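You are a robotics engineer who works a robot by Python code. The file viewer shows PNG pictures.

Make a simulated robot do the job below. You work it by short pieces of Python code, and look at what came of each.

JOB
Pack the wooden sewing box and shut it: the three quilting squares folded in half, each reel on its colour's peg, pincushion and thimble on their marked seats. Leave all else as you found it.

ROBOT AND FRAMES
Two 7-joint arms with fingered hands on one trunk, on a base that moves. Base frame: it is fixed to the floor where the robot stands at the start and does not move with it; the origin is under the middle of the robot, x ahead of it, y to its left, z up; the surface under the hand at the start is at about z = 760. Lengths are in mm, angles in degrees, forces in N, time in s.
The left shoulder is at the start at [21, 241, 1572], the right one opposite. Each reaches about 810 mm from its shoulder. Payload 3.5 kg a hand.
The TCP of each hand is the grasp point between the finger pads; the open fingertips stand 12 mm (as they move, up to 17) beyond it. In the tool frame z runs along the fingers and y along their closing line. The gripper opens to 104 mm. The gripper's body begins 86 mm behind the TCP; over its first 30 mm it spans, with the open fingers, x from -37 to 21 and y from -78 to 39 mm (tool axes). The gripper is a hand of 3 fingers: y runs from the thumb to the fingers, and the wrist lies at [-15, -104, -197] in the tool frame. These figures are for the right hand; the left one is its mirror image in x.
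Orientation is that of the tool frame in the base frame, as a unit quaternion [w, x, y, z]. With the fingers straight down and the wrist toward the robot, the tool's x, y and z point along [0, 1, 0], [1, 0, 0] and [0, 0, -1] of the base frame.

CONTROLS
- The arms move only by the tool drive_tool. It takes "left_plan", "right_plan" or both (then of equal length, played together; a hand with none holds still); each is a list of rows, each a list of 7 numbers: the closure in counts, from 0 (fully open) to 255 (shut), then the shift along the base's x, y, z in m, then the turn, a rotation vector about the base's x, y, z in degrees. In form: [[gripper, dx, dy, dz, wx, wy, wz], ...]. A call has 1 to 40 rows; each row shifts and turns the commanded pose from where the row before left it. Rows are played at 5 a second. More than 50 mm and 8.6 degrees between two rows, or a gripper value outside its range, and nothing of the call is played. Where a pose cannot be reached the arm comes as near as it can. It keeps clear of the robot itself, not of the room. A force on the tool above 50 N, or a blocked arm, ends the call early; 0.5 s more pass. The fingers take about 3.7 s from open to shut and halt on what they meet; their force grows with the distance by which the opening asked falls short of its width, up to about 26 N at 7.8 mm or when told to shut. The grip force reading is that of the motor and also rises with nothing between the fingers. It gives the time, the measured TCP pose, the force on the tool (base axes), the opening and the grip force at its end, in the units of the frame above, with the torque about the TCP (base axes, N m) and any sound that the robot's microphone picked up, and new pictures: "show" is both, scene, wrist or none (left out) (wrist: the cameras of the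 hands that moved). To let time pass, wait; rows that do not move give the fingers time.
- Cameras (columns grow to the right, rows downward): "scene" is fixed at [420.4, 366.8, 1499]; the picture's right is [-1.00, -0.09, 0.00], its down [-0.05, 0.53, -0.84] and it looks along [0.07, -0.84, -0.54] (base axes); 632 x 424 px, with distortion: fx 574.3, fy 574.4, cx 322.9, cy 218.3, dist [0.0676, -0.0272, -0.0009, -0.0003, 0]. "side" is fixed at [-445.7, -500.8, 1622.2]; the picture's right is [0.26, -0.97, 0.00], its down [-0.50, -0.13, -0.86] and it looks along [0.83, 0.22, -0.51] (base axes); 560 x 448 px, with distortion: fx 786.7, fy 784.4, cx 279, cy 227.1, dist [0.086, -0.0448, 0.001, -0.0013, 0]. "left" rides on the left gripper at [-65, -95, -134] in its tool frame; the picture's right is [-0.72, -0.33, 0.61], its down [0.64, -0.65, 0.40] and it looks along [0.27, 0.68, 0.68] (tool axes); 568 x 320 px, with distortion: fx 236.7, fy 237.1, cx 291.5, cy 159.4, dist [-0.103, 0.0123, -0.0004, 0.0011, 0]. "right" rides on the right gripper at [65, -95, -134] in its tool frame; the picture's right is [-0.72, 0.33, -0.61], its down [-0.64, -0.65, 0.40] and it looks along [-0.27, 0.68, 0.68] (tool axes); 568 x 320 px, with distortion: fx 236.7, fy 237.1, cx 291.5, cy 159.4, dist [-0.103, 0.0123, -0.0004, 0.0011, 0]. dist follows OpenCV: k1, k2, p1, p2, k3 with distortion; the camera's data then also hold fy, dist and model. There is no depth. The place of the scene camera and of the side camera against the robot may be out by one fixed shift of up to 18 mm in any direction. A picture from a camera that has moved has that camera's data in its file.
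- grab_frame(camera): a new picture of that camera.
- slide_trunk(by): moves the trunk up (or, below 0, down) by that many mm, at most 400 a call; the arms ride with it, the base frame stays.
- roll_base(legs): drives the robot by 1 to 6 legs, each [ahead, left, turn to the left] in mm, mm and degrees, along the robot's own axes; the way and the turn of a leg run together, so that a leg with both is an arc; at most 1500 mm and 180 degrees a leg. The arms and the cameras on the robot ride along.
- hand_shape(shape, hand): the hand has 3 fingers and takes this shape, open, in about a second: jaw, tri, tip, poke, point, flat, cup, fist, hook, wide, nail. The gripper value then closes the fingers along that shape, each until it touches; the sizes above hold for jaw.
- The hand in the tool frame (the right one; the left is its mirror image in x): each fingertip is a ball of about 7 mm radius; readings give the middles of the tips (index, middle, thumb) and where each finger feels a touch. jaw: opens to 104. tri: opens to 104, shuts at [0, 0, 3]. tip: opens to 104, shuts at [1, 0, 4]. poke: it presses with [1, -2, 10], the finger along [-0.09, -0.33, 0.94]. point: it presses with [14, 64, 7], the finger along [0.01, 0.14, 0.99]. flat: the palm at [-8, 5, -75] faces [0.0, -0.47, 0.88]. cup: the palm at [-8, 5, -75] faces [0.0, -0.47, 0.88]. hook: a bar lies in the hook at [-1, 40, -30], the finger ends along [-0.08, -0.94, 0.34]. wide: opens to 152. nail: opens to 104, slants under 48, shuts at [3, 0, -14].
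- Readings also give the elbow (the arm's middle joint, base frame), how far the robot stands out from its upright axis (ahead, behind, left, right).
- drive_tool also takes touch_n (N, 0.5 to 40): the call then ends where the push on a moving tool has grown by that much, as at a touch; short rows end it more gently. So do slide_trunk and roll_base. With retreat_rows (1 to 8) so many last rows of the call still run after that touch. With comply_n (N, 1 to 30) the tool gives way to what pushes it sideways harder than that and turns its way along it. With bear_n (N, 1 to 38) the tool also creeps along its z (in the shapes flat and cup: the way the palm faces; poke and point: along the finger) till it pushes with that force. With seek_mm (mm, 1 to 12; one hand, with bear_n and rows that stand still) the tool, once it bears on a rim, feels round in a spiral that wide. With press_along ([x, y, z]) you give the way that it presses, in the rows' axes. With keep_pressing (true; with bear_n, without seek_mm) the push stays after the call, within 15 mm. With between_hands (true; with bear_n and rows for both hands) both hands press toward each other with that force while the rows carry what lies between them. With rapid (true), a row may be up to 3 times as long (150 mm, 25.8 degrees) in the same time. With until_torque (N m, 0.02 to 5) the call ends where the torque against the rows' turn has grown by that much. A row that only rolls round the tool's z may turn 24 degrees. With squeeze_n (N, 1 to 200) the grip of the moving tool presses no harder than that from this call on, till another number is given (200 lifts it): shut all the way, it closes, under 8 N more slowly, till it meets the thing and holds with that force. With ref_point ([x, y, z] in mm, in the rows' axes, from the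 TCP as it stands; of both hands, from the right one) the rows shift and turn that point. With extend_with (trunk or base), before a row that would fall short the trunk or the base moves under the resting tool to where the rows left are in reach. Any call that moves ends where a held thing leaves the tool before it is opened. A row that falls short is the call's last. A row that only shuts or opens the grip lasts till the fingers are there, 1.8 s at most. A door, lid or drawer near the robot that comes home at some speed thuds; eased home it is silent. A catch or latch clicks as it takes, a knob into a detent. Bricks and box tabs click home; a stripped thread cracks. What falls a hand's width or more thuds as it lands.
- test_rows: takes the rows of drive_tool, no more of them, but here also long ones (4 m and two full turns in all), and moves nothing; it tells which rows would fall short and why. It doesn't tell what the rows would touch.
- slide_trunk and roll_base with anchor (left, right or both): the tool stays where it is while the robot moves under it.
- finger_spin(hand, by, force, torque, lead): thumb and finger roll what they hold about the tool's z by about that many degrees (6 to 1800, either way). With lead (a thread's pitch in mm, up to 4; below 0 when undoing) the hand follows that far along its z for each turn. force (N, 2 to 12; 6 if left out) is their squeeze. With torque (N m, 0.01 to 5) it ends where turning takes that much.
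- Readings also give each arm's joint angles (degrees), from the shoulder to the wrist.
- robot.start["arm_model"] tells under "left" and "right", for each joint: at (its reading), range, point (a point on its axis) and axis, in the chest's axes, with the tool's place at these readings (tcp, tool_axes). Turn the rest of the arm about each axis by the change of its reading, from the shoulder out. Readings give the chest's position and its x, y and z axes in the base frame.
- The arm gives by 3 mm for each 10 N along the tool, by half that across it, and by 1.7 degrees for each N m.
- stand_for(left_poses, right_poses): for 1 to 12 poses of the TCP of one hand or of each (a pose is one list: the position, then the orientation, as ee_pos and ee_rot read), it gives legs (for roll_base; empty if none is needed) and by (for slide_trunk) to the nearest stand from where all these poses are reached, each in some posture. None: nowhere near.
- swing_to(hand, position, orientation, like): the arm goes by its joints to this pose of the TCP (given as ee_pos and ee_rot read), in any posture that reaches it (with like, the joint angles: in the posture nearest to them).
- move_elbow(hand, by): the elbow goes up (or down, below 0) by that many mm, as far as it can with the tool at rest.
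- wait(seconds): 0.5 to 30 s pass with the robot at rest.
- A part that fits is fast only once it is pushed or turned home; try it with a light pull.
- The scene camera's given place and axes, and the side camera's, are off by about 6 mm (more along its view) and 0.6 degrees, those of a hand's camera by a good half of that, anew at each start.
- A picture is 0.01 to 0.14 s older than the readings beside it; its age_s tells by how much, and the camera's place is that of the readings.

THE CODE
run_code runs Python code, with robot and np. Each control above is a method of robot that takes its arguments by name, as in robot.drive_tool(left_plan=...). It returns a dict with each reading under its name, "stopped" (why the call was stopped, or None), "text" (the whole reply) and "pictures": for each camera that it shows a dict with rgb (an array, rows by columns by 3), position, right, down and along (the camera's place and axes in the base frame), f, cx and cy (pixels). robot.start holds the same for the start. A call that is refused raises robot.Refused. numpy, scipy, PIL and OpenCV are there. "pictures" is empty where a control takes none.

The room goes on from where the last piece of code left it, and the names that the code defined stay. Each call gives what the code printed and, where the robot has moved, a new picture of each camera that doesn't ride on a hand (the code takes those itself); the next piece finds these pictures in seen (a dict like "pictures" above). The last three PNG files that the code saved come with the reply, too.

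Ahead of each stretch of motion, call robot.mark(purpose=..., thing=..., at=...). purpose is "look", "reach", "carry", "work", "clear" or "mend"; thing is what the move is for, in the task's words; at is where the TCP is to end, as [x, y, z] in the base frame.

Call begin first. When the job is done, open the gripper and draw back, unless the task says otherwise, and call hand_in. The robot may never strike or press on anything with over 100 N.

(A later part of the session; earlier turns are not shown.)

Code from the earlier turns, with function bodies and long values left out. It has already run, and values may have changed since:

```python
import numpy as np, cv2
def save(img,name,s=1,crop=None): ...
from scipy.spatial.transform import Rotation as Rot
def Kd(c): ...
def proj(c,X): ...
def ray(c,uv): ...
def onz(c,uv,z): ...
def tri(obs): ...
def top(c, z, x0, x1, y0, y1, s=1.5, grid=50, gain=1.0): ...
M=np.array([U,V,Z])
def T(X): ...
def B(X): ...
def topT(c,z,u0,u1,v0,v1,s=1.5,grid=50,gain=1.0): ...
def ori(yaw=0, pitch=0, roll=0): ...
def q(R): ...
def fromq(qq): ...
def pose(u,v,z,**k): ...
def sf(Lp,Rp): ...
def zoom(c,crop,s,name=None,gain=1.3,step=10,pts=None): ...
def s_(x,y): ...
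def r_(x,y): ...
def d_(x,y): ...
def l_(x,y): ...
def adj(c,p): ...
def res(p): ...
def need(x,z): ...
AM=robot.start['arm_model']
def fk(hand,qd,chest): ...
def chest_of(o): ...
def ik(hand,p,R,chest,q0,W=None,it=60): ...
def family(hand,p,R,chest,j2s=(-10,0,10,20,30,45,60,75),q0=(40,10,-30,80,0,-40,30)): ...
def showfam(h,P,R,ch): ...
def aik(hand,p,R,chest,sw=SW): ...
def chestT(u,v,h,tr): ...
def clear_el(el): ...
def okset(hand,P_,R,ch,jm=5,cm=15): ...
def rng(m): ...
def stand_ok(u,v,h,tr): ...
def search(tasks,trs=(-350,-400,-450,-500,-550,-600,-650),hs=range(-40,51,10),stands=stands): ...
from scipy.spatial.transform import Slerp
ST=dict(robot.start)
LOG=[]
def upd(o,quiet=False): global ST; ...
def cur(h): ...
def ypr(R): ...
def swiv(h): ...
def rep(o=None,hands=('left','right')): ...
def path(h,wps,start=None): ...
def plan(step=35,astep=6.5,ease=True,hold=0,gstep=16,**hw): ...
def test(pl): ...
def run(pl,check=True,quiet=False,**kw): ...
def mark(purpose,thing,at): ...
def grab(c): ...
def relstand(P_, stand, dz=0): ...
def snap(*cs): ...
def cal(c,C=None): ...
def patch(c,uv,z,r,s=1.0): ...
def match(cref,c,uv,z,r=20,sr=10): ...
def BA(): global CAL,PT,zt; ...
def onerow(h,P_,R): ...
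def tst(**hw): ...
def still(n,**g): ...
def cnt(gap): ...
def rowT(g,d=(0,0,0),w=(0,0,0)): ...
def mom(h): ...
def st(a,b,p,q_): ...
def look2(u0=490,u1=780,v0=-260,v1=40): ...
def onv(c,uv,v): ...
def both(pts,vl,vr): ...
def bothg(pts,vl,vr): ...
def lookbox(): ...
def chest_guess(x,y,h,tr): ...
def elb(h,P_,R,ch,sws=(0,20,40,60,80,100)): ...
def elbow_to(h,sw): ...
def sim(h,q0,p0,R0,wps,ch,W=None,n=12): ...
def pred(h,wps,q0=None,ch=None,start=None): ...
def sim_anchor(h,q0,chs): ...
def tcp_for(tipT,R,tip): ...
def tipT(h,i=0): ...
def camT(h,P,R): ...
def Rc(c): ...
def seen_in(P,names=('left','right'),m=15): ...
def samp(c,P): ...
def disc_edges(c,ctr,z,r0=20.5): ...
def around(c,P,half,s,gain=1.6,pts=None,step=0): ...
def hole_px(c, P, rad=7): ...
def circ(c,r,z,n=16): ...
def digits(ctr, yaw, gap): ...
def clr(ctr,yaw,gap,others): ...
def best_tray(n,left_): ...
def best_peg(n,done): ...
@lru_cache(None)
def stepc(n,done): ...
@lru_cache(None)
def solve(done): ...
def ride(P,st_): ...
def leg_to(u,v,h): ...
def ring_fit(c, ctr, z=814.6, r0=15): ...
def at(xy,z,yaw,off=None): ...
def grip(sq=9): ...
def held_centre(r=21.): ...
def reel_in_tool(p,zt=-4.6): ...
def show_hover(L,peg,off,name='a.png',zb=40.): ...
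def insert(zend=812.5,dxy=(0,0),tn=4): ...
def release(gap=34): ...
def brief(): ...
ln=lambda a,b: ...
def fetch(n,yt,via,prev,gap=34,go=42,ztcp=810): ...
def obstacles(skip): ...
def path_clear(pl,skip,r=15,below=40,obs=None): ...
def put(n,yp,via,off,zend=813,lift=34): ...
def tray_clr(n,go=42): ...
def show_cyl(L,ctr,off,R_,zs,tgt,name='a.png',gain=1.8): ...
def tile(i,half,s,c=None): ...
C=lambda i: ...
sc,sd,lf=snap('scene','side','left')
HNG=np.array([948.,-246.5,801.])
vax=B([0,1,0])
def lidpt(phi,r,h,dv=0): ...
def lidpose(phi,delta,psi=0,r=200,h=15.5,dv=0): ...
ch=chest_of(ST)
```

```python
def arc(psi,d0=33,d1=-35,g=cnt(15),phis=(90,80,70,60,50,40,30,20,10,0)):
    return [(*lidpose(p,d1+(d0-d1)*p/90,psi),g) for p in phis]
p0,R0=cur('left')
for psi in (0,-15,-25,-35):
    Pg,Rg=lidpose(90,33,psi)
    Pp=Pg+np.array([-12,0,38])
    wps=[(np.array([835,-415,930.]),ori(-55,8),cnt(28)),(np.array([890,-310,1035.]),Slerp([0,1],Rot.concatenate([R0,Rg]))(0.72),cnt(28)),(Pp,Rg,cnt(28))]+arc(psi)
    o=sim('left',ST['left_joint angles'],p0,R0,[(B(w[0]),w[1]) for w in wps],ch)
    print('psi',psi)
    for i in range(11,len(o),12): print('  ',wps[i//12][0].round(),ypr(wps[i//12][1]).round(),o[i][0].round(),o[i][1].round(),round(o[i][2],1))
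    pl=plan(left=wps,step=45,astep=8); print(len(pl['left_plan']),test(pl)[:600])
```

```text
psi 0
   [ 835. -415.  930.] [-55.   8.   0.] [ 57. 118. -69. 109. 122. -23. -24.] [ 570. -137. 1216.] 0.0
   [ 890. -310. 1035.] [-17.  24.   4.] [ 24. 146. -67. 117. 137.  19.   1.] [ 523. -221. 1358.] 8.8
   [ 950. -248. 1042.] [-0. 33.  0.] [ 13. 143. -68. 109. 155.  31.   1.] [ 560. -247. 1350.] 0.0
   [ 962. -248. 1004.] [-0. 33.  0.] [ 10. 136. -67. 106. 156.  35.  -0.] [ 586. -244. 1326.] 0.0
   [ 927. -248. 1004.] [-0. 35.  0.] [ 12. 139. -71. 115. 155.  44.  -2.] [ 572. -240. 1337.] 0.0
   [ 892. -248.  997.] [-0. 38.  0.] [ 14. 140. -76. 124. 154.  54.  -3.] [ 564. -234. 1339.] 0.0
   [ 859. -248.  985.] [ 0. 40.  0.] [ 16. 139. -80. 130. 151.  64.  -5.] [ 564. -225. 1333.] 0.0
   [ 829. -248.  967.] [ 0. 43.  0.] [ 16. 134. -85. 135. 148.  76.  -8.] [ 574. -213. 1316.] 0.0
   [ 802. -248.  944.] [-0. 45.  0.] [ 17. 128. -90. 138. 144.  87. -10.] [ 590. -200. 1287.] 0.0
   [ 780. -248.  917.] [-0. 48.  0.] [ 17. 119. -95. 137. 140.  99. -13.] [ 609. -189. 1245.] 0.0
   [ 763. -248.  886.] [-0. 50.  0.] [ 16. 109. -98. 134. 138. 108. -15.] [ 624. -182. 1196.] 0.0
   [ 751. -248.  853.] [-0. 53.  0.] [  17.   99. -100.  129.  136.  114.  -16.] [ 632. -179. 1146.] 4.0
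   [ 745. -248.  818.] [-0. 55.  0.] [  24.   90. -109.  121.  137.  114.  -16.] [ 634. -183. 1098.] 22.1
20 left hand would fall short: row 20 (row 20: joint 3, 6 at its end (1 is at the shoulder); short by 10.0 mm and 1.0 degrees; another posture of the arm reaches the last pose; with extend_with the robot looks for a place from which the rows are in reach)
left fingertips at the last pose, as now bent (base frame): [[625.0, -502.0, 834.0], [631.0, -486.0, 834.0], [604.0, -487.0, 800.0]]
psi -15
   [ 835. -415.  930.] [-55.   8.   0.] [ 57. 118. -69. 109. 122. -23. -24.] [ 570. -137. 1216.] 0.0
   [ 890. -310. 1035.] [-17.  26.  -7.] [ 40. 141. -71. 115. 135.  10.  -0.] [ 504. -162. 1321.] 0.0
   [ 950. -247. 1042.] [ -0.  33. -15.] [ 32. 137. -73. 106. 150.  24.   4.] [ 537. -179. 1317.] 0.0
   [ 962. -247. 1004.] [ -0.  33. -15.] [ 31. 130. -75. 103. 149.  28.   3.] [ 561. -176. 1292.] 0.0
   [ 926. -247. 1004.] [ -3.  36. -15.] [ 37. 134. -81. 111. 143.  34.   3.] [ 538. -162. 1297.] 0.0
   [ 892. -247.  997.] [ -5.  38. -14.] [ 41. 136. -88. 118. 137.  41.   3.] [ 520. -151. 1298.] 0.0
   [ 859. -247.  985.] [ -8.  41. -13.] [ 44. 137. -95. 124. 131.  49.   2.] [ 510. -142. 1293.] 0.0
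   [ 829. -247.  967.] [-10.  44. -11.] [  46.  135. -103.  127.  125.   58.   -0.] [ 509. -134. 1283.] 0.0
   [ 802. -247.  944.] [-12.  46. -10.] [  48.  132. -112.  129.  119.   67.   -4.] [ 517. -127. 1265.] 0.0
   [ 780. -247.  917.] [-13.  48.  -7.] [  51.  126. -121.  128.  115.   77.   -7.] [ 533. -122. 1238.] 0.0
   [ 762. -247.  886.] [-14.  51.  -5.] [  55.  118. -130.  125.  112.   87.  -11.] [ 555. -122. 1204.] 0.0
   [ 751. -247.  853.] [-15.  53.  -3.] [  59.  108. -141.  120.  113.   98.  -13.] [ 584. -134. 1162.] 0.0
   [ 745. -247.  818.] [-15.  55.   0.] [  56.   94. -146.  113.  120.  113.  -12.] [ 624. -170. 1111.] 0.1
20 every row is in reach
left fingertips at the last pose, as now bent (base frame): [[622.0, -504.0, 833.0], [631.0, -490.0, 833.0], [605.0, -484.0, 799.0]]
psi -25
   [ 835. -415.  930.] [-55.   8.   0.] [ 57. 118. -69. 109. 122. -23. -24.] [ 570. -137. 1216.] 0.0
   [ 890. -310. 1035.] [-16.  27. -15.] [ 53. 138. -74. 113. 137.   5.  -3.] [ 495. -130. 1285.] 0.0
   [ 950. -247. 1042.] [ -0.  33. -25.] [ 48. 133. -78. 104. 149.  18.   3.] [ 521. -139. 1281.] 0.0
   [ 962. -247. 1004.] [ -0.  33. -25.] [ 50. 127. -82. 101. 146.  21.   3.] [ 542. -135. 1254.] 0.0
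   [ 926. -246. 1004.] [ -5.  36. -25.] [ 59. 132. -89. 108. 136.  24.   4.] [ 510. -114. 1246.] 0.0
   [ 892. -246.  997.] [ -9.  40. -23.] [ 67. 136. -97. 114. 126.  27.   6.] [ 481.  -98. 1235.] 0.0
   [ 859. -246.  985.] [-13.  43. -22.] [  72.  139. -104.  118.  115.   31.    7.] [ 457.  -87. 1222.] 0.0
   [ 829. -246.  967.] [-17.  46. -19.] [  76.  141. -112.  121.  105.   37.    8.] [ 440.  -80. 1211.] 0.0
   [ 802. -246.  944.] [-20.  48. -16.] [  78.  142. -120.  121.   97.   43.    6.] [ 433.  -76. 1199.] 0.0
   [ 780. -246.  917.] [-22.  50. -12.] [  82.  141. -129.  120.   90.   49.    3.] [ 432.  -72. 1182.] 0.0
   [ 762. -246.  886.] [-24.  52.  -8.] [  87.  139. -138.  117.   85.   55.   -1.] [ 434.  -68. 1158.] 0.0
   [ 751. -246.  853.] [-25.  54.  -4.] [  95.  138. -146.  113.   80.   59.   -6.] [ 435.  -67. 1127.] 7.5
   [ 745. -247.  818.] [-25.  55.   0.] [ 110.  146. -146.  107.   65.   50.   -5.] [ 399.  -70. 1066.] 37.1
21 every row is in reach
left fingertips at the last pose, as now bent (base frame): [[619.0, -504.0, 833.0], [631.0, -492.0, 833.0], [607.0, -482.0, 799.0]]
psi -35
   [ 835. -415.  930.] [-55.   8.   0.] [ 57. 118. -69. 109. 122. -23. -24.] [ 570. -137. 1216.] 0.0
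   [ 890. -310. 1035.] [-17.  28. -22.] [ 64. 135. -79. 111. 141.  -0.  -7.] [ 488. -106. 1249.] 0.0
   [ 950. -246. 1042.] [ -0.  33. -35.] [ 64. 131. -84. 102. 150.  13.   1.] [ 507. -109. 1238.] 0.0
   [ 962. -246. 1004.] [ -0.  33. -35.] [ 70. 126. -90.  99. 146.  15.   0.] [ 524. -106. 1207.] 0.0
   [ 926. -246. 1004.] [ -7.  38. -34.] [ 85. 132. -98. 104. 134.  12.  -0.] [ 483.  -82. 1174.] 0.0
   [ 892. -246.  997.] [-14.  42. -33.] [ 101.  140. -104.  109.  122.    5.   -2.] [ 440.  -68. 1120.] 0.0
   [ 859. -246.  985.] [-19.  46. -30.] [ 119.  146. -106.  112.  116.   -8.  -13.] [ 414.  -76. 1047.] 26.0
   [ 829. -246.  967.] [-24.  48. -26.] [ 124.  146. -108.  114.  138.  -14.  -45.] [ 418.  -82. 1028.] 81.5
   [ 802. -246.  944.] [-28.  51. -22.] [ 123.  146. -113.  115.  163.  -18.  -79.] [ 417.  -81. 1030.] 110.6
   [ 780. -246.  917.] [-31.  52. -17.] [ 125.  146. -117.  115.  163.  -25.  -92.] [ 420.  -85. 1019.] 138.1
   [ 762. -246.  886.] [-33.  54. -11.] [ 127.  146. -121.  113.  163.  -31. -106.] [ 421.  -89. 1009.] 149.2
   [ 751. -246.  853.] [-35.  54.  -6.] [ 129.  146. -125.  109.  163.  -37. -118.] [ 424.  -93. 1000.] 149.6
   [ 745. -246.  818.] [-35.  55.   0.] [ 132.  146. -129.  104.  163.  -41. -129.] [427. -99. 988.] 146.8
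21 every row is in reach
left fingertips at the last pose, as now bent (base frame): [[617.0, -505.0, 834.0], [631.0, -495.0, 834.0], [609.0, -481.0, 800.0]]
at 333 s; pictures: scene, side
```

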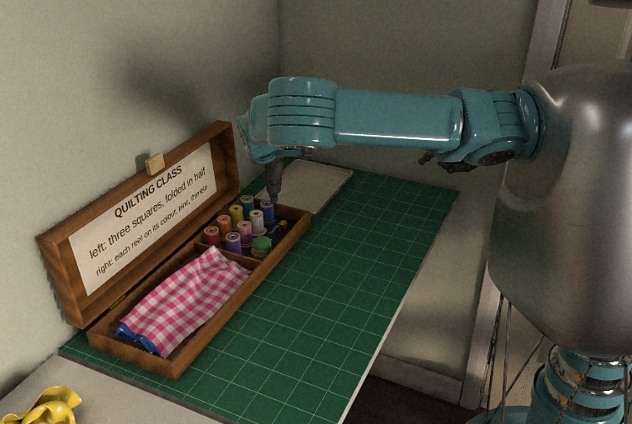

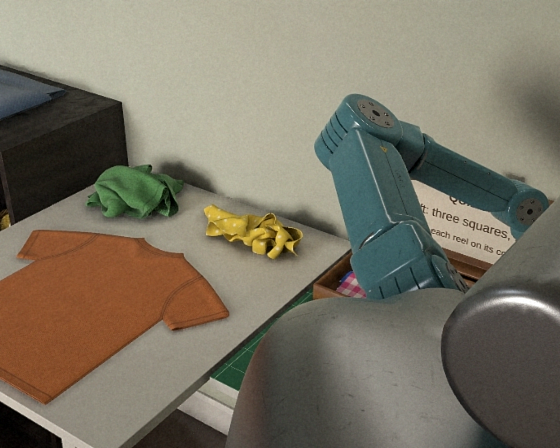

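```python
q0=np.array(ST['left_joint angles'],float)
def swingcheck(qa,qb,n=10):
    for t in np.linspace(0,1,n+1):
        p,Rt,pts,_=fk('left',qa+(qb-qa)*t,ch)
        kn=T(p+Rt@np.array([0,58,-45.]))
        print('   %.1f'%t,'tcp',T(p).round(),ypr(Rot.from_matrix(Rt)).round(),'knuckle',kn.round(),'wrist',T(pts[5]).round(),'elbow',T(pts[3]).round())
for psi in (-12,-20):
  for sw in (20,32):
    Pg,Rg=lidpose(90,33,psi)
    Pp=np.array([905,-246.5,1040.])
    Q,E,W_,m,_=aik('left',B(Pp),Rg,ch,np.radians(np.array([sw],float)))
    print('psi',psi,'sw',sw,Q[0].round(),T(E[0]).round(),m)
    if sw==32: swingcheck(q0,Q[0])
    wps=[(Pg+np.array([-8,0,30]),Rg)]+arc(psi)
    o=sim('left',Q[0],B(Pp),Rg,[(B(w[0]),w[1]) for w in wps],ch)
    for i in range(11,len(o),24): print('  ',wps[i//12][0].round(),ypr(wps[i//12][1]).round(),o[i][0].round(),o[i][1].round(),round(o[i][2],1))
```

```text
psi -12 sw 20 [-32.  44.  83. 117.  43. -62.  35.] [ 499. -123.  980.] [27.12304375]
   [ 954. -247. 1034.] [  0.  33. -12.] [-30.  51.  78. 106.  42. -56.  34.] [ 531. -130.  995.] 0.0
   [ 926. -247. 1004.] [ -2.  36. -12.] [-31.  42.  76. 112.  40. -51.  33.] [ 492. -128.  968.] 0.0
   [ 859. -247.  985.] [ -6.  41. -10.] [-34.  26.  77. 125.  42. -43.  27.] [ 412. -129.  940.] 0.0
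   [ 802. -247.  944.] [-9. 46. -8.] [-39.  10.  72. 131.  43. -26.  18.] [ 328. -143.  934.] 0.0
   [ 762. -247.  886.] [-11.  50.  -4.] [-46.   2.  59. 127.  42.  -2.   9.] [ 275. -151.  951.] 0.0
   [ 745. -247.  818.] [-12.  55.   0.] [-46.   1.  47. 115.  35.  18.   5.] [ 272. -157.  946.] 0.0
psi -12 sw 32 [-46.  45.  86. 117.  44. -55.  44.] [ 485.  -98. 1019.] [20.48426821]
   0.0 tcp [ 822. -434.  866.] [-62.   0.   0.] knuckle [ 850. -486.  912.] wrist [ 787. -335. 1064.] elbow [ 608. -161. 1191.]
   0.1 tcp [ 807. -501.  873.] [-68.   2.  -1.] knuckle [ 829. -554.  920.] wrist [ 783. -392. 1067.] elbow [ 630. -183. 1173.]
   0.2 tcp [ 789. -556.  882.] [-72.   5.  -2.] knuckle [ 807. -607.  931.] wrist [ 774. -434. 1068.] elbow [ 646. -199. 1149.]
   0.3 tcp [ 775. -596.  894.] [-73.   9.  -4.] knuckle [ 794. -643.  947.] wrist [ 764. -460. 1071.] elbow [ 652. -208. 1120.]
   0.4 tcp [ 773. -617.  909.] [-71.  13.  -7.] knuckle [ 795. -659.  966.] wrist [ 758. -468. 1075.] elbow [ 651. -210. 1089.]
   0.5 tcp [ 786. -618.  926.] [-65.  17.  -9.] knuckle [ 812. -652.  985.] wrist [ 757. -457. 1079.] elbow [ 641. -203. 1060.]
   0.6 tcp [ 813. -594.  942.] [-57.  21. -12.] knuckle [ 845. -619. 1003.] wrist [ 758. -430. 1083.] elbow [ 623. -190. 1034.]
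   0.7 tcp [ 848. -544.  956.] [-45.  23. -14.] knuckle [ 884. -558. 1019.] wrist [ 759. -386. 1088.] elbow [ 597. -170. 1015.]
   0.8 tcp [ 882. -465.  973.] [-31.  26. -15.] knuckle [ 919. -468. 1036.] wrist [ 754. -331. 1098.] elbow [ 564. -147. 1005.]
   0.9 tcp [ 905. -363.  997.] [-16.  28. -14.] knuckle [ 938. -355. 1062.] wrist [ 739. -269. 1114.] elbow [ 526. -122. 1006.]
   1.0 tcp [ 905. -246. 1040.] [  0.  33. -12.] knuckle [ 929. -232. 1108.] wrist [ 710. -209. 1143.] elbow [ 485.  -98. 1019.]
   [ 954. -247. 1034.] [  0.  33. -12.] [-44.  52.  82. 106.  43. -50.  43.] [ 520. -108. 1031.] 0.0
   [ 926. -247. 1004.] [ -2.  36. -12.] [-43.  44.  77. 112.  39. -44.  44.] [ 484. -103. 1008.] 0.0
   [ 859. -247.  985.] [ -6.  41. -10.] [-45.  28.  76. 125.  36. -36.  40.] [ 405. -102.  980.] 0.0
   [ 802. -247.  944.] [-9. 46. -8.] [-46.  13.  69. 131.  32. -21.  34.] [ 326. -122.  963.] 0.0
   [ 762. -247.  886.] [-11.  50.  -4.] [-46.   2.  58. 127.  25.  -2.  26.] [ 275. -149.  954.] 0.0
   [ 745. -247.  818.] [-12.  55.   0.] [-42.  -2.  50. 115.  19.  16.  19.] [ 265. -174.  932.] 0.0
psi -20 sw 20 [-33.  43.  84. 115.  47. -58.  38.] [ 492. -121.  978.] [28.67568192]
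   [ 954. -247. 1034.] [  0.  33. -20.] [-31.  50.  79. 104.  47. -53.  37.] [ 525. -128.  993.] 0.0
   [ 926. -247. 1004.] [ -4.  36. -20.] [-32.  41.  77. 110.  47. -46.  34.] [ 485. -125.  969.] 0.0
   [ 859. -247.  985.] [-10.  42. -17.] [-37.  26.  78. 121.  55. -35.  23.] [ 405. -121.  950.] 0.0
   [ 802. -247.  944.] [-16.  47. -13.] [-48.  14.  70. 125.  68. -14.   5.] [ 327. -114.  973.] 0.0
   [ 762. -247.  886.] [-19.  51.  -7.] [-64.  16.  51. 121.  64.  19.   1.] [ 315.  -88. 1039.] 0.0
   [ 745. -247.  818.] [-20.  55.  -0.] [-59.  17.  38. 110.  52.  34.  -1.] [ 323.  -97. 1010.] 0.0
psi -20 sw 32 [-46.  44.  86. 115.  48. -50.  47.] [ 477.  -97. 1017.] [20.08515811]
   0.0 tcp [ 822. -434.  866.] [-62.   0.   0.] knuckle [ 850. -486.  912.] wrist [ 787. -335. 1064.] elbow [ 608. -161. 1191.]
   0.1 tcp [ 807. -503.  874.] [-68.   2.  -2.] knuckle [ 830. -555.  921.] wrist [ 784. -392. 1066.] elbow [ 631. -183. 1173.]
   0.2 tcp [ 789. -560.  883.] [-71.   6.  -4.] knuckle [ 809. -609.  933.] wrist [ 775. -434. 1067.] elbow [ 646. -199. 1147.]
   0.3 tcp [ 775. -601.  896.] [-72.  10.  -7.] knuckle [ 796. -646.  950.] wrist [ 766. -460. 1069.] elbow [ 653. -208. 1117.]
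   0.4 tcp [ 772. -623.  912.] [-69.  15. -10.] knuckle [ 798. -662.  969.] wrist [ 760. -467. 1072.] elbow [ 650. -210. 1086.]
   0.5 tcp [ 785. -624.  930.] [-64.  19. -14.] knuckle [ 816. -654.  989.] wrist [ 760. -455. 1075.] elbow [ 640. -203. 1056.]
   0.6 tcp [ 812. -599.  946.] [-55.  22. -17.] knuckle [ 849. -619. 1006.] wrist [ 762. -426. 1078.] elbow [ 620. -189. 1030.]
   0.7 tcp [ 848. -547.  960.] [-44.  25. -20.] knuckle [ 888. -555. 1021.] wrist [ 763. -380. 1082.] elbow [ 593. -169. 1011.]
   0.8 tcp [ 883. -468.  975.] [-30.  26. -22.] knuckle [ 922. -462. 1036.] wrist [ 758. -322. 1090.] elbow [ 559. -146. 1001.]
   0.9 tcp [ 905. -364.  998.] [-15.  29. -22.] knuckle [ 940. -348. 1061.] wrist [ 741. -258. 1107.] elbow [ 520. -120. 1003.]
   1.0 tcp [ 905. -246. 1040.] [  0.  33. -20.] knuckle [ 929. -223. 1105.] wrist [ 710. -195. 1137.] elbow [ 477.  -97. 1017.]
   [ 954. -247. 1034.] [  0.  33. -20.] [-44.  51.  82. 104.  48. -46.  46.] [ 514. -106. 1029.] 0.0
   [ 926. -247. 1004.] [ -4.  36. -20.] [-44.  43.  78. 110.  46. -38.  44.] [ 476. -100. 1008.] 0.0
   [ 859. -247.  985.] [-10.  42. -17.] [-49.  28.  77. 121.  49. -26.  36.] [398. -94. 995.] 0.0
   [ 802. -247.  944.] [-16.  47. -13.] [-55.  16.  68. 125.  49.  -7.  27.] [ 330.  -97. 1005.] 0.0
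   [ 762. -247.  886.] [-19.  51.  -7.] [-58.  11.  55. 121.  41.  12.  21.] [ 298. -106. 1007.] 0.0
   [ 745. -247.  818.] [-20.  55.  -0.] [-52.  10.  44. 110.  32.  27.  14.] [ 297. -122.  978.] 0.0
at 333 s; pictures: none, as the robot has not moved
```

```python
def dev(qa,qb,n=20):
    Ps=np.array([fk('left',qa+(qb-qa)*t,ch)[0] for t in np.linspace(0,1,n+1)])
    a,b=Ps[0],Ps[-1]; d=b-a; t=np.clip((Ps-a)@d/(d@d),0,1)
    return np.linalg.norm(Ps-a-np.outer(t,d),axis=1).max(), Ps[:,2].min(), np.linalg.norm(np.diff(Ps,axis=0),axis=1).sum()
for Pp,R_ in (((905,-246.5,1040),lidpose(90,33,-12)[1]),((905,-280,1040),ori(-10,30,-10)),((890,-330,1030),ori(-20,25,-10)),((880,-380,1020),ori(-30,20,-5)),((900,-300,1060),ori(-10,20,0))):
    for sw in (-20,0,15,30,45):
        Q,E,W_,m,_=aik('left',B(Pp),R_,ch,np.radians(np.array([sw],float)))
        print(Pp,sw,Q[0].round(),T(E[0]).round(),m.round(),np.round(dev(q0,Q[0])))
print([ (i,o.get('t')) for i,o in enumerate(LOG) if 'swing' in str(o.get('text',''))])
```

```text
(905, -246.5, 1040) -20 [ 11.  38.  77. 117.  32. -84.   6.] [ 565. -247.  906.] [27.] [285. 866. 754.]
(905, -246.5, 1040) 0 [-10.  42.  79. 117.  39. -73.  20.] [ 530. -179.  931.] [27.] [243. 866. 697.]
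(905, -246.5, 1040) 15 [-26.  44.  82. 117.  42. -65.  31.] [ 506. -136.  966.] [27.] [218. 866. 666.]
(905, -246.5, 1040) 30 [-43.  45.  85. 117.  44. -56.  42.] [ 487. -102. 1012.] [23.] [200. 866. 645.]
(905, -246.5, 1040) 45 [-61.  46.  89. 117.  43. -47.  54.] [ 473.  -81. 1067.] [5.] [188. 866. 632.]
(905, -280, 1040) -20 [ 13.  41.  75. 114.  40. -88.   0.] [ 579. -247.  918.] [27.] [272. 866. 695.]
(905, -280, 1040) 0 [ -8.  45.  78. 114.  48. -76.  13.] [ 546. -180.  942.] [30.] [238. 866. 646.]
(905, -280, 1040) 15 [-25.  47.  81. 114.  53. -66.  21.] [ 523. -137.  976.] [30.] [215. 866. 620.]
(905, -280, 1040) 30 [-43.  49.  86. 114.  56. -55.  30.] [ 503. -105. 1021.] [23.] [199. 866. 604.]
(905, -280, 1040) 45 [-62.  49.  91. 114.  58. -44.  39.] [ 489.  -84. 1075.] [4.] [188. 866. 595.]
(890, -330, 1030) -20 [ 17.  42.  70. 113.  45. -95.  -2.] [ 590. -258.  922.] [20.] [254. 866. 623.]
(890, -330, 1030) 0 [ -4.  47.  73. 113.  55. -82.   9.] [ 561. -190.  946.] [31.] [230. 866. 578.]
(890, -330, 1030) 15 [-22.  50.  77. 113.  61. -71.  16.] [ 541. -146.  979.] [31.] [212. 866. 556.]
(890, -330, 1030) 30 [-41.  52.  83. 113.  66. -59.  22.] [ 523. -112. 1024.] [25.] [199. 866. 543.]
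(890, -330, 1030) 45 [-61.  53.  90. 113.  70. -47.  28.] [ 509.  -91. 1077.] [5.] [190. 866. 538.]
(880, -380, 1020) -20 [  25.   42.   61.  112.   45. -101.   -8.] [ 607. -283.  928.] [14.] [228. 866. 553.]
(880, -380, 1020) 0 [  4.  50.  63. 112.  56. -88.   3.] [ 586. -212.  950.] [27.] [212. 866. 504.]
(880, -380, 1020) 15 [-14.  55.  68. 112.  63. -77.   9.] [ 570. -166.  983.] [32.] [201. 866. 482.]
(880, -380, 1020) 30 [-34.  58.  77. 112.  69. -65.  15.] [ 555. -130. 1027.] [32.] [190. 866. 469.]
(880, -380, 1020) 45 [-58.  60.  88. 112.  74. -53.  20.] [ 543. -107. 1080.] [8.] [183. 866. 468.]
(900, -300, 1060) -20 [  24.   49.   63.  112.   30. -104.   -2.] [ 622. -260.  956.] [11.] [233. 866. 603.]
(900, -300, 1060) 0 [ -0.  56.  70. 112.  43. -93.  12.] [ 594. -192.  980.] [22.] [204. 866. 549.]
(900, -300, 1060) 15 [-22.  59.  79. 112.  50. -84.  21.] [ 572. -149. 1013.] [31.] [185. 866. 529.]
(900, -300, 1060) 30 [-45.  60.  91. 112.  56. -74.  29.] [ 551. -117. 1057.] [21.] [170. 866. 523.]
(900, -300, 1060) 45 [-69.  59. 102. 112.  61. -63.  36.] [ 532.  -98. 1109.] [-3.] [164. 866. 531.]
[]
at 333 s; pictures: none, as the robot has not moved
```

```python
Pp=np.array([915,-252,1052.]); Rp=lidpose(90,22,-10)[1]
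for sw in (20,28):
    Q,E,W_,m,_=aik('left',B(Pp),Rp,ch,np.radians(np.array([sw],float)))
    print(sw,Q[0].round(),T(E[0]).round(),m.round(),np.round(dev(q0,Q[0])))
qs=Q[0].copy()
swingcheck(q0,qs,12)
wps=[(lidpose(90,33,-12)[0]+np.array([-6,0,28]),lidpose(90,33,-12)[1])]+arc(-12)+[(lidpose(0,-35,-12)[0]+np.array([-35,5,3]),ori(-12,52)),(np.array([670,-230,900.]),ori(-20,35))]
o=sim('left',qs,B(Pp),Rp,[(B(w[0]),w[1]) for w in wps],ch)
for i in range(11,len(o),12): print('  ',wps[i//12][0].round(),ypr(wps[i//12][1]).round(),o[i][0].round(),o[i][1].round(),round(o[i][2],1))
print(ST['robot x, y, heading'],T(ch[0]).round(),ST.get('stands out'))
```

```text
20 [-34.  55.  87. 108.  52. -74.  31.] [ 542. -125. 1019.] [32.] [183. 866. 584.]
28 [-44.  55.  91. 108.  55. -69.  35.] [ 530. -110. 1042.] [22.] [174. 866. 579.]
   0.0 tcp [ 822. -434.  866.] [-62.   0.   0.] knuckle [ 850. -486.  912.] wrist [ 787. -335. 1064.] elbow [ 608. -161. 1191.]
   0.1 tcp [ 816. -483.  877.] [-67.   1.  -0.] knuckle [ 838. -536.  923.] wrist [ 788. -379. 1073.] elbow [ 625. -178. 1181.]
   0.2 tcp [ 807. -526.  888.] [-70.   2.  -1.] knuckle [ 827. -578.  935.] wrist [ 786. -414. 1081.] elbow [ 639. -192. 1166.]
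   0.2 tcp [ 799. -559.  900.] [-72.   4.  -2.] knuckle [ 818. -610.  949.] wrist [ 782. -440. 1088.] elbow [ 648. -202. 1148.]
   0.3 tcp [ 796. -582.  913.] [-71.   6.  -3.] knuckle [ 816. -631.  964.] wrist [ 778. -455. 1096.] elbow [ 652. -208. 1128.]
   0.4 tcp [ 801. -593.  927.] [-68.   9.  -4.] knuckle [ 823. -638.  980.] wrist [ 777. -459. 1104.] elbow [ 652. -208. 1107.]
   0.5 tcp [ 813. -590.  941.] [-64.  11.  -6.] knuckle [ 839. -631.  997.] wrist [ 779. -450. 1112.] elbow [ 647. -204. 1086.]
   0.6 tcp [ 832. -573.  955.] [-57.  13.  -7.] knuckle [ 863. -608. 1012.] wrist [ 782. -430. 1120.] elbow [ 638. -196. 1068.]
   0.7 tcp [ 856. -539.  969.] [-48.  15.  -9.] knuckle [ 892. -566. 1027.] wrist [ 785. -399. 1128.] elbow [ 624. -183. 1052.]
   0.8 tcp [ 882. -488.  982.] [-38.  16. -10.] knuckle [ 922. -506. 1041.] wrist [ 785. -359. 1137.] elbow [ 605. -167. 1041.]
   0.8 tcp [ 904. -421.  998.] [-26.  18. -10.] knuckle [ 946. -430. 1058.] wrist [ 780. -312. 1150.] elbow [ 583. -148. 1035.]
   0.9 tcp [ 916. -340. 1020.] [-13.  19. -10.] knuckle [ 958. -339. 1081.] wrist [ 767. -262. 1167.] elbow [ 558. -129. 1035.]
   1.0 tcp [ 915. -252. 1052.] [  0.  22. -10.] knuckle [ 952. -241. 1114.] wrist [ 744. -212. 1191.] elbow [ 530. -110. 1042.]
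   [ 956. -247. 1032.] [  0.  33. -12.] [-39.  52.  80. 105.  43. -51.  40.] [ 524. -115. 1019.] 0.0
   [ 962. -247. 1004.] [  0.  33. -12.] [-38.  51.  75. 104.  40. -47.  41.] [ 521. -117. 1011.] 0.0
   [ 926. -247. 1004.] [ -2.  36. -12.] [-39.  43.  77. 112.  39. -46.  40.] [ 486. -110.  995.] 0.0
   [ 892. -247.  997.] [ -4.  38. -11.] [-40.  36.  77. 119.  39. -43.  39.] [ 448. -107.  980.] 0.0
   [ 859. -247.  985.] [ -6.  41. -10.] [-42.  28.  76. 125.  38. -38.  36.] [ 406. -110.  967.] 0.0
   [ 829. -247.  967.] [-8. 43. -9.] [-43.  20.  74. 129.  37. -31.  33.] [ 365. -117.  958.] 0.0
   [ 802. -247.  944.] [-9. 46. -8.] [-44.  12.  70. 131.  36. -22.  29.] [ 326. -127.  954.] 0.0
   [ 780. -247.  917.] [-10.  48.  -6.] [-46.   6.  64. 130.  33. -12.  24.] [ 295. -139.  954.] 0.0
   [ 762. -247.  886.] [-11.  50.  -4.] [-46.   2.  59. 127.  30.  -2.  21.] [ 275. -149.  953.] 0.0
   [ 751. -247.  853.] [-12.  53.  -2.] [-46.  -0.  53. 122.  27.   8.  17.] [ 266. -159.  947.] 0.0
   [ 745. -247.  818.] [-12.  55.   0.] [-43.  -1.  49. 115.  24.  17.  15.] [ 267. -169.  936.] 0.0
   [ 710. -242.  822.] [-12.  52.   0.] [-49.  -5.  48. 120.  24.  16.  16.] [ 238. -167.  962.] 0.0
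   [ 670. -230.  900.] [-20.  35.   0.] [-65.   1.  59. 137.  19.   8.  47.] [ 242. -120. 1041.] 66.5
[-15.0, -469.0, -73.4] [ 191. -497. 1130.] [460.0, 240.0, 620.0, 300.0]
at 333 s; pictures: none, as the robot has not moved
```

```python
Q,E,W_,m,_=aik('left',B(Pp),Rp,ch,np.radians(np.array([25.])))
qs=Q[0].copy(); print(qs.round(),dev(q0,qs))
mark('reach','lid of the sewing box',lidpose(90,33,-12)[0])
o=robot.swing_to(hand='left',position=[float(x) for x in B(Pp)],orientation=[float(x) for x in q(Rp)],like=[float(x) for x in qs])
upd(o,True); brief(); print(o['text'][:300])
sc,lf=snap('scene','left')
save(lf['rgb'],'c.png',2)
```

```text
[-40.  55.  89. 108.  53. -71.  34.] (np.float64(176.7658591705495), np.float64(866.4055426733171), np.float64(580.8009873451381))
  t 337.5 None [ 915.1 -252.1 1052.2] [  0.1  22.1 -10. ] F [ 0.9 -1.3  1.2] gap 28.1 gf 0.0 elbow [ 528. -106. 1048.] q [-47.  55.  92. 108.  55. -67.  36.]
t: 337.5
left_ee_pos: [770.8, -553.9, 1052.2]
left_ee_rot: [0.206, 0.792, 0.573, 0.039]
left_wrist_force: [0.4, -1.5, 1.2]
left_moment: [0.21, 0.14, 0.12]
left_finger_gap: 28.1
left_grip_force: 0.0
left_shape: jaw
left_fingertips: [[-6.0, 21.0, 4.3], [11.0, 21.6, 3.2], [0.1, -20.8, 3.0]]
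left_joint
at 338 s; pictures: scene, side, c.png
```

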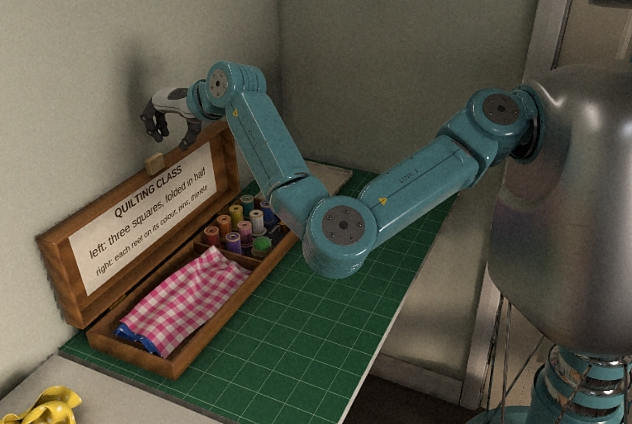

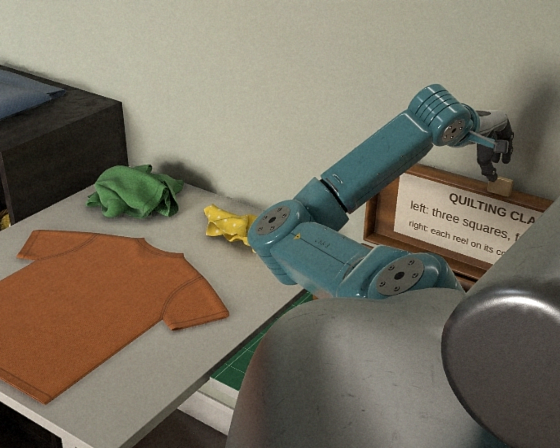

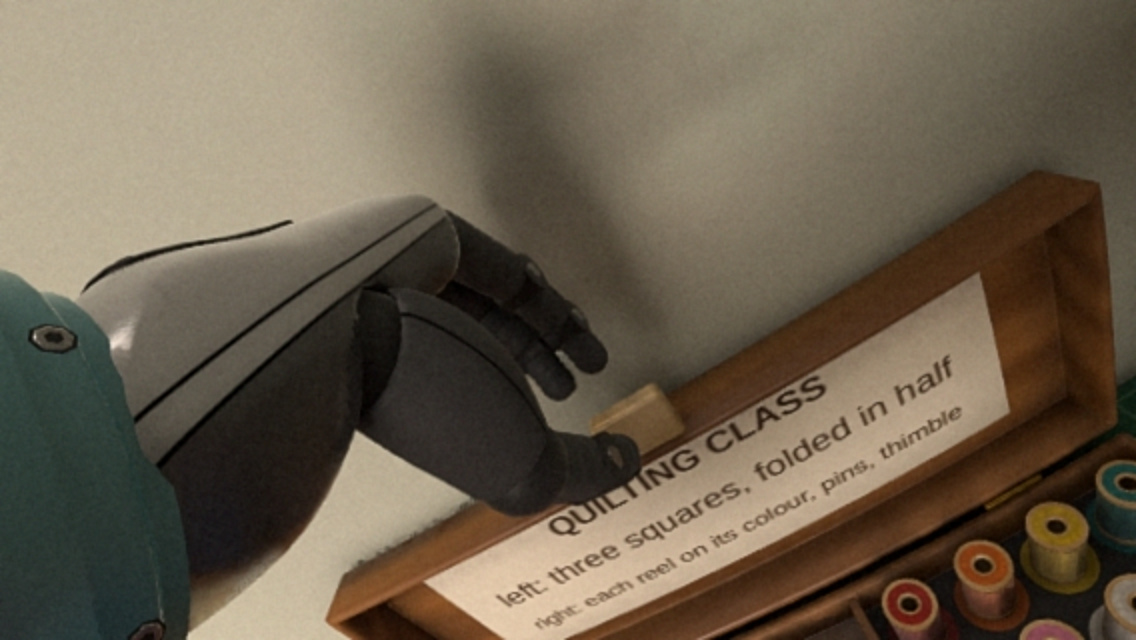

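```python
sc,sd,lf=snap('scene','side','left')
def tabpts(u0=959,u1=968,z0=984,z1=1013,v0=-227,v1=-266):
    return [(u,v,z) for u in (u0,u1) for v in (v0,v1) for z in (z0,z1)]
cl,cs_,cd=cal(lf),cal(sc),cal(sd)
Pt=[963,-246,998]
a=around(cl,Pt,40,10,1.7,tabpts(),step=10); b=around(cs_,Pt,25,16,1.9,tabpts(),step=10); c=around(cd,Pt,25,16,1.9,tabpts(),step=10)
save(np.hstack([a,b]),'a.png'); save(c,'b.png')
```

```text
at 338 s; pictures: a.png, b.png
```

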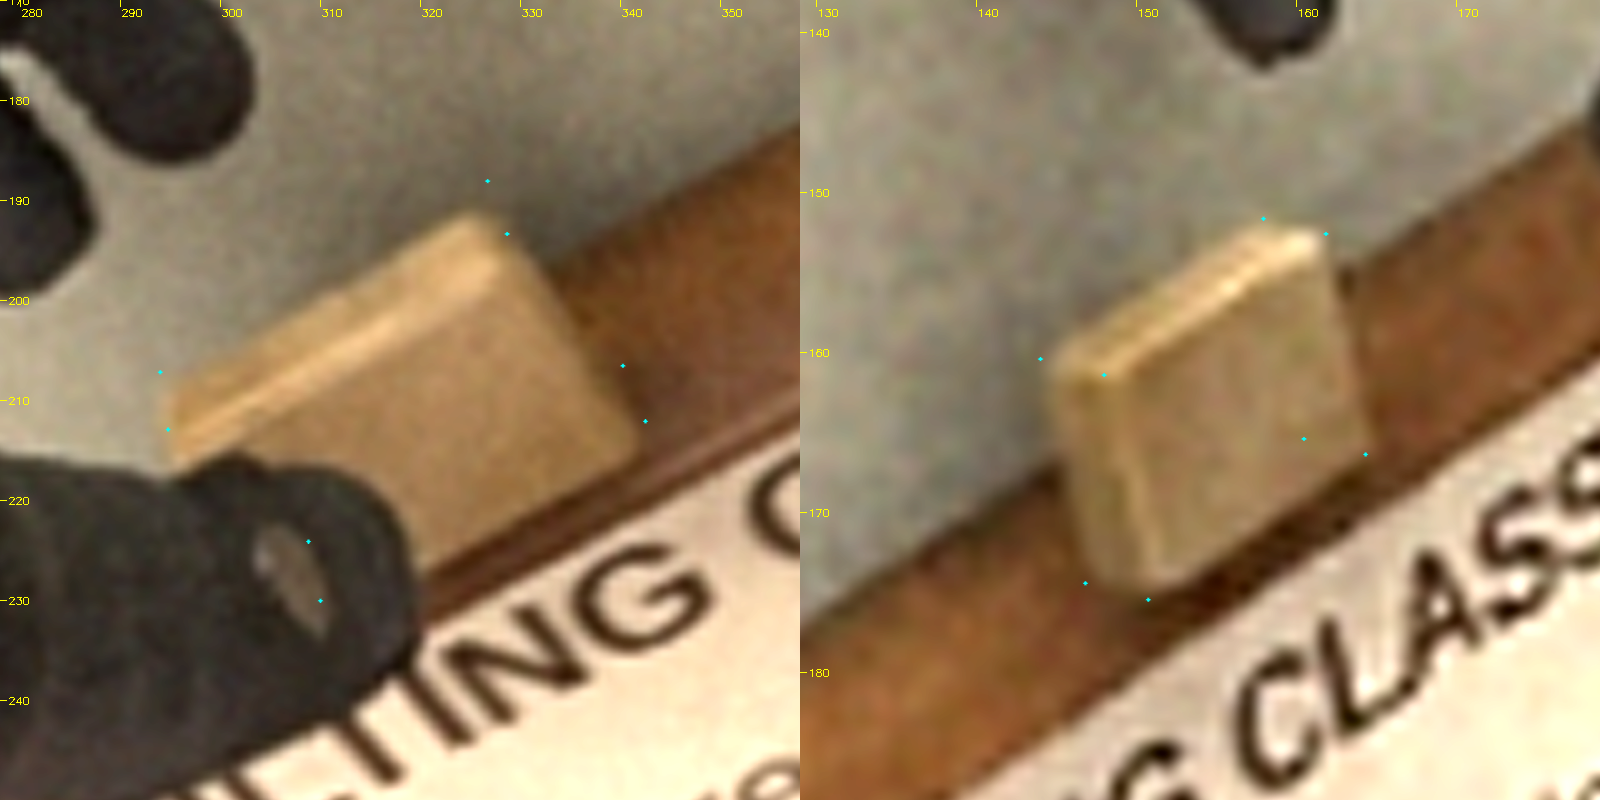

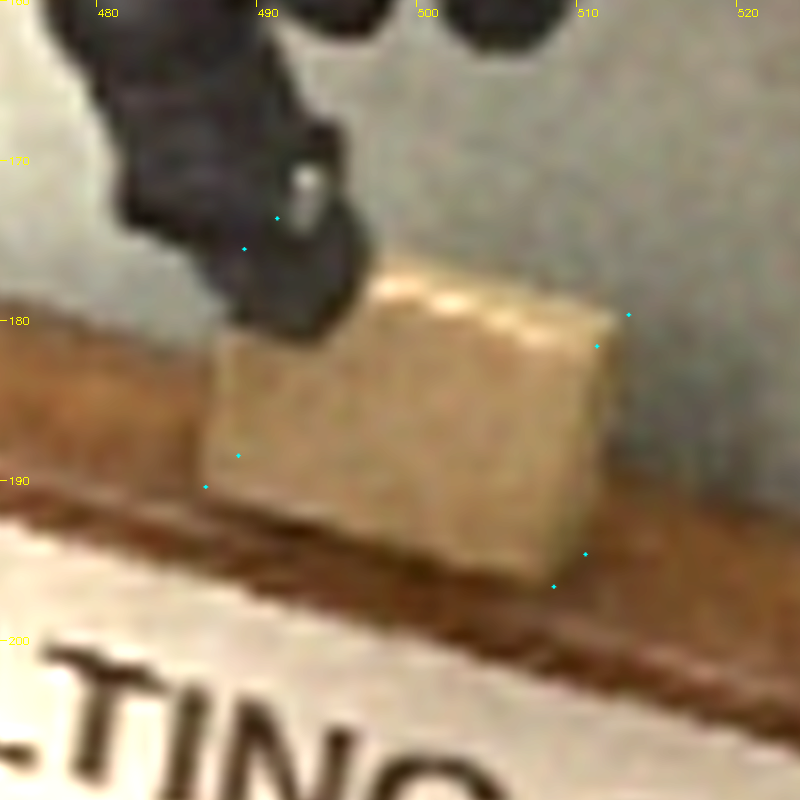

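```python
for nm,ob in (('ftr',[(cl,(328.3,196)),(cs_,(161.8,153)),(cd,(511,182))]),('fbr',[(cl,(342,215)),(cs_,(164.8,165.8)),(cd,(508,196.3))]),('ftl',[(cl,(294.5,215.5)),(cs_,(148,161.5))]),('btr',[(cl,(325.5,190.3)),(cs_,(158,152)),(cd,(513,179.8))])):
    X,r=tri(ob); print(nm,T(X).round(1),r)
hp=[(948,v,801) for v in range(0,-500,-25)]
a=zoom(cl,(440,70,568,290),5,gain=1.9,pts=proj(cl,np.array(hp+[(952,-497,984),(995,-497,984),(952,-497,805)],float)@M))
b=zoom(cs_,(30,220,150,390),6.47,gain=2.0,pts=proj(cs_,np.array(hp+[(952,2,984),(995,2,984),(952,2,805),(995,2,805),(944,2,801),(944,2,762)],float)@M))
h=min(a.shape[0],b.shape[0]); save(np.hstack([a[:h],b[:h]]),'a.png')
```

```text
ftr [ 958.2 -265.1 1012.2] [array([ 0.2, -1.2]), array([0.2, 0.2]), array([-0.5,  0.1])]
fbr [ 956.  -265.1  985.5] [array([-0.2, -1.5]), array([0.4, 0.4]), array([-0.5,  0.1])]
ftl [ 957.3 -225.8 1012.9] [array([-0.5, -0.8]), array([0.3, 0.4])]
btr [ 967.  -264.9 1012.8] [array([ 0.6, -0.9]), array([0. , 0.1]), array([-0.6,  0. ])]
at 338 s; pictures: a.png
```

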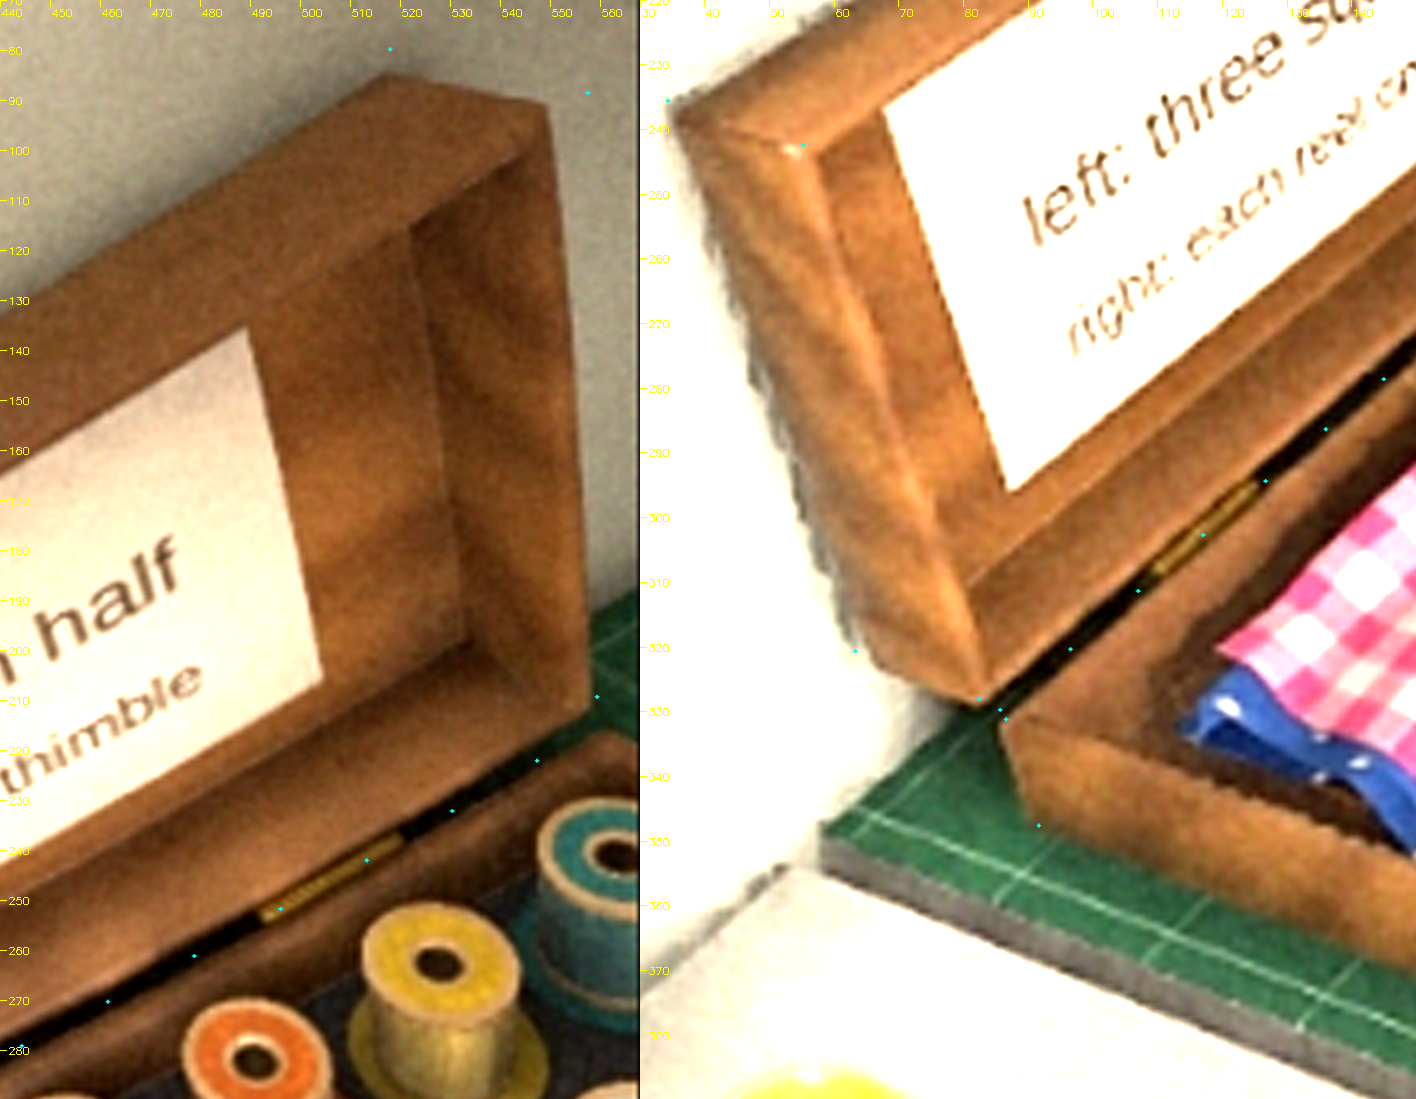

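```python
HNG=np.array([948.5,-245.5,801.5]); PSI=-12
def LP(phi):
    f=phi/90
    return lidpose(phi,-33+61*f,PSI,r=200.3-1.6*f,h=12.3+1.2*f)
Pg,Rg=LP(90); print(Pg.round(1),ypr(Rg).round(1))
wps=[(Pg+np.array([-14,-1,33]),lidpose(90,26,-11.5)[1],cnt(28)),(Pg+np.array([-1.5,0,13]),Rg,cnt(27)),(Pg,Rg,cnt(22))]
pl=plan(left=wps,step=[22,14,8])
pl['left_plan']+= [rowT(cnt(14))]
print(len(pl['left_plan']))
# the arc that follows, tested together with the approach
def arcrows(phis,g,P0,R0):
    rows=[]
    for ph in phis:
        P1,R1=LP(ph); rows.append([float(g),*map(float,B(P1-P0)/1000),*map(float,(R1*R0.inv()).as_rotvec(degrees=True))]); P0,R0=P1,R1
    return rows
phis=[88,84,78,71,63,55,47,39,31,24,18,13,9,6,4,2,1,0]
print(test(dict(left_plan=pl['left_plan']+arcrows(phis,cnt(14),Pg,Rg)+[rowT(cnt(24),(-15,3,0)),rowT(cnt(30),(-20,4,5))])))
mark('reach','tab of the lid',Pg)
run(pl,squeeze_n=15,quiet=True); brief()
print({k:v for k,v in ST.items() if 'touch' in k and 'left' in k}); print([tipT('left',i).round(1) for i in range(3)])
sc,sd,lf=snap('scene','side','left'); cl,cs_,cd=cal(lf),cal(sc),cal(sd)
save(np.hstack([around(cl,Pt,60,7,2.0),around(cs_,Pt,42,10,2.0)]),'a.png')
```

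```text
[ 960.4 -246.3 1003.5] [  0.  28. -12.]
7
every row is in reach
left fingertips at the last pose, as now bent (base frame): [[592.0, -484.0, 836.0], [601.0, -470.0, 836.0], [575.0, -466.0, 801.0]]
  t 340.0 None [ 960.4 -246.4 1002.9] [ -0.   27.6 -12. ] F [ 1.2 -0.9  1.6] gap 15.5 gf 9.8 elbow [ 528. -112. 1032.] q [-44.  54.  79. 101.  48. -50.  39.]
{'left_touch': [[-6.5, 10.0, 1.2], [10.8, 9.8, 0.9], [-1.1, -5.6, 3.9]]}
[array([ 973.8, -251.6, 1006.8]), array([ 974.2, -235.3, 1003.5]), array([ 951.2, -248.8,  996.6])]
at 340 s; pictures: scene, side, a.png
```

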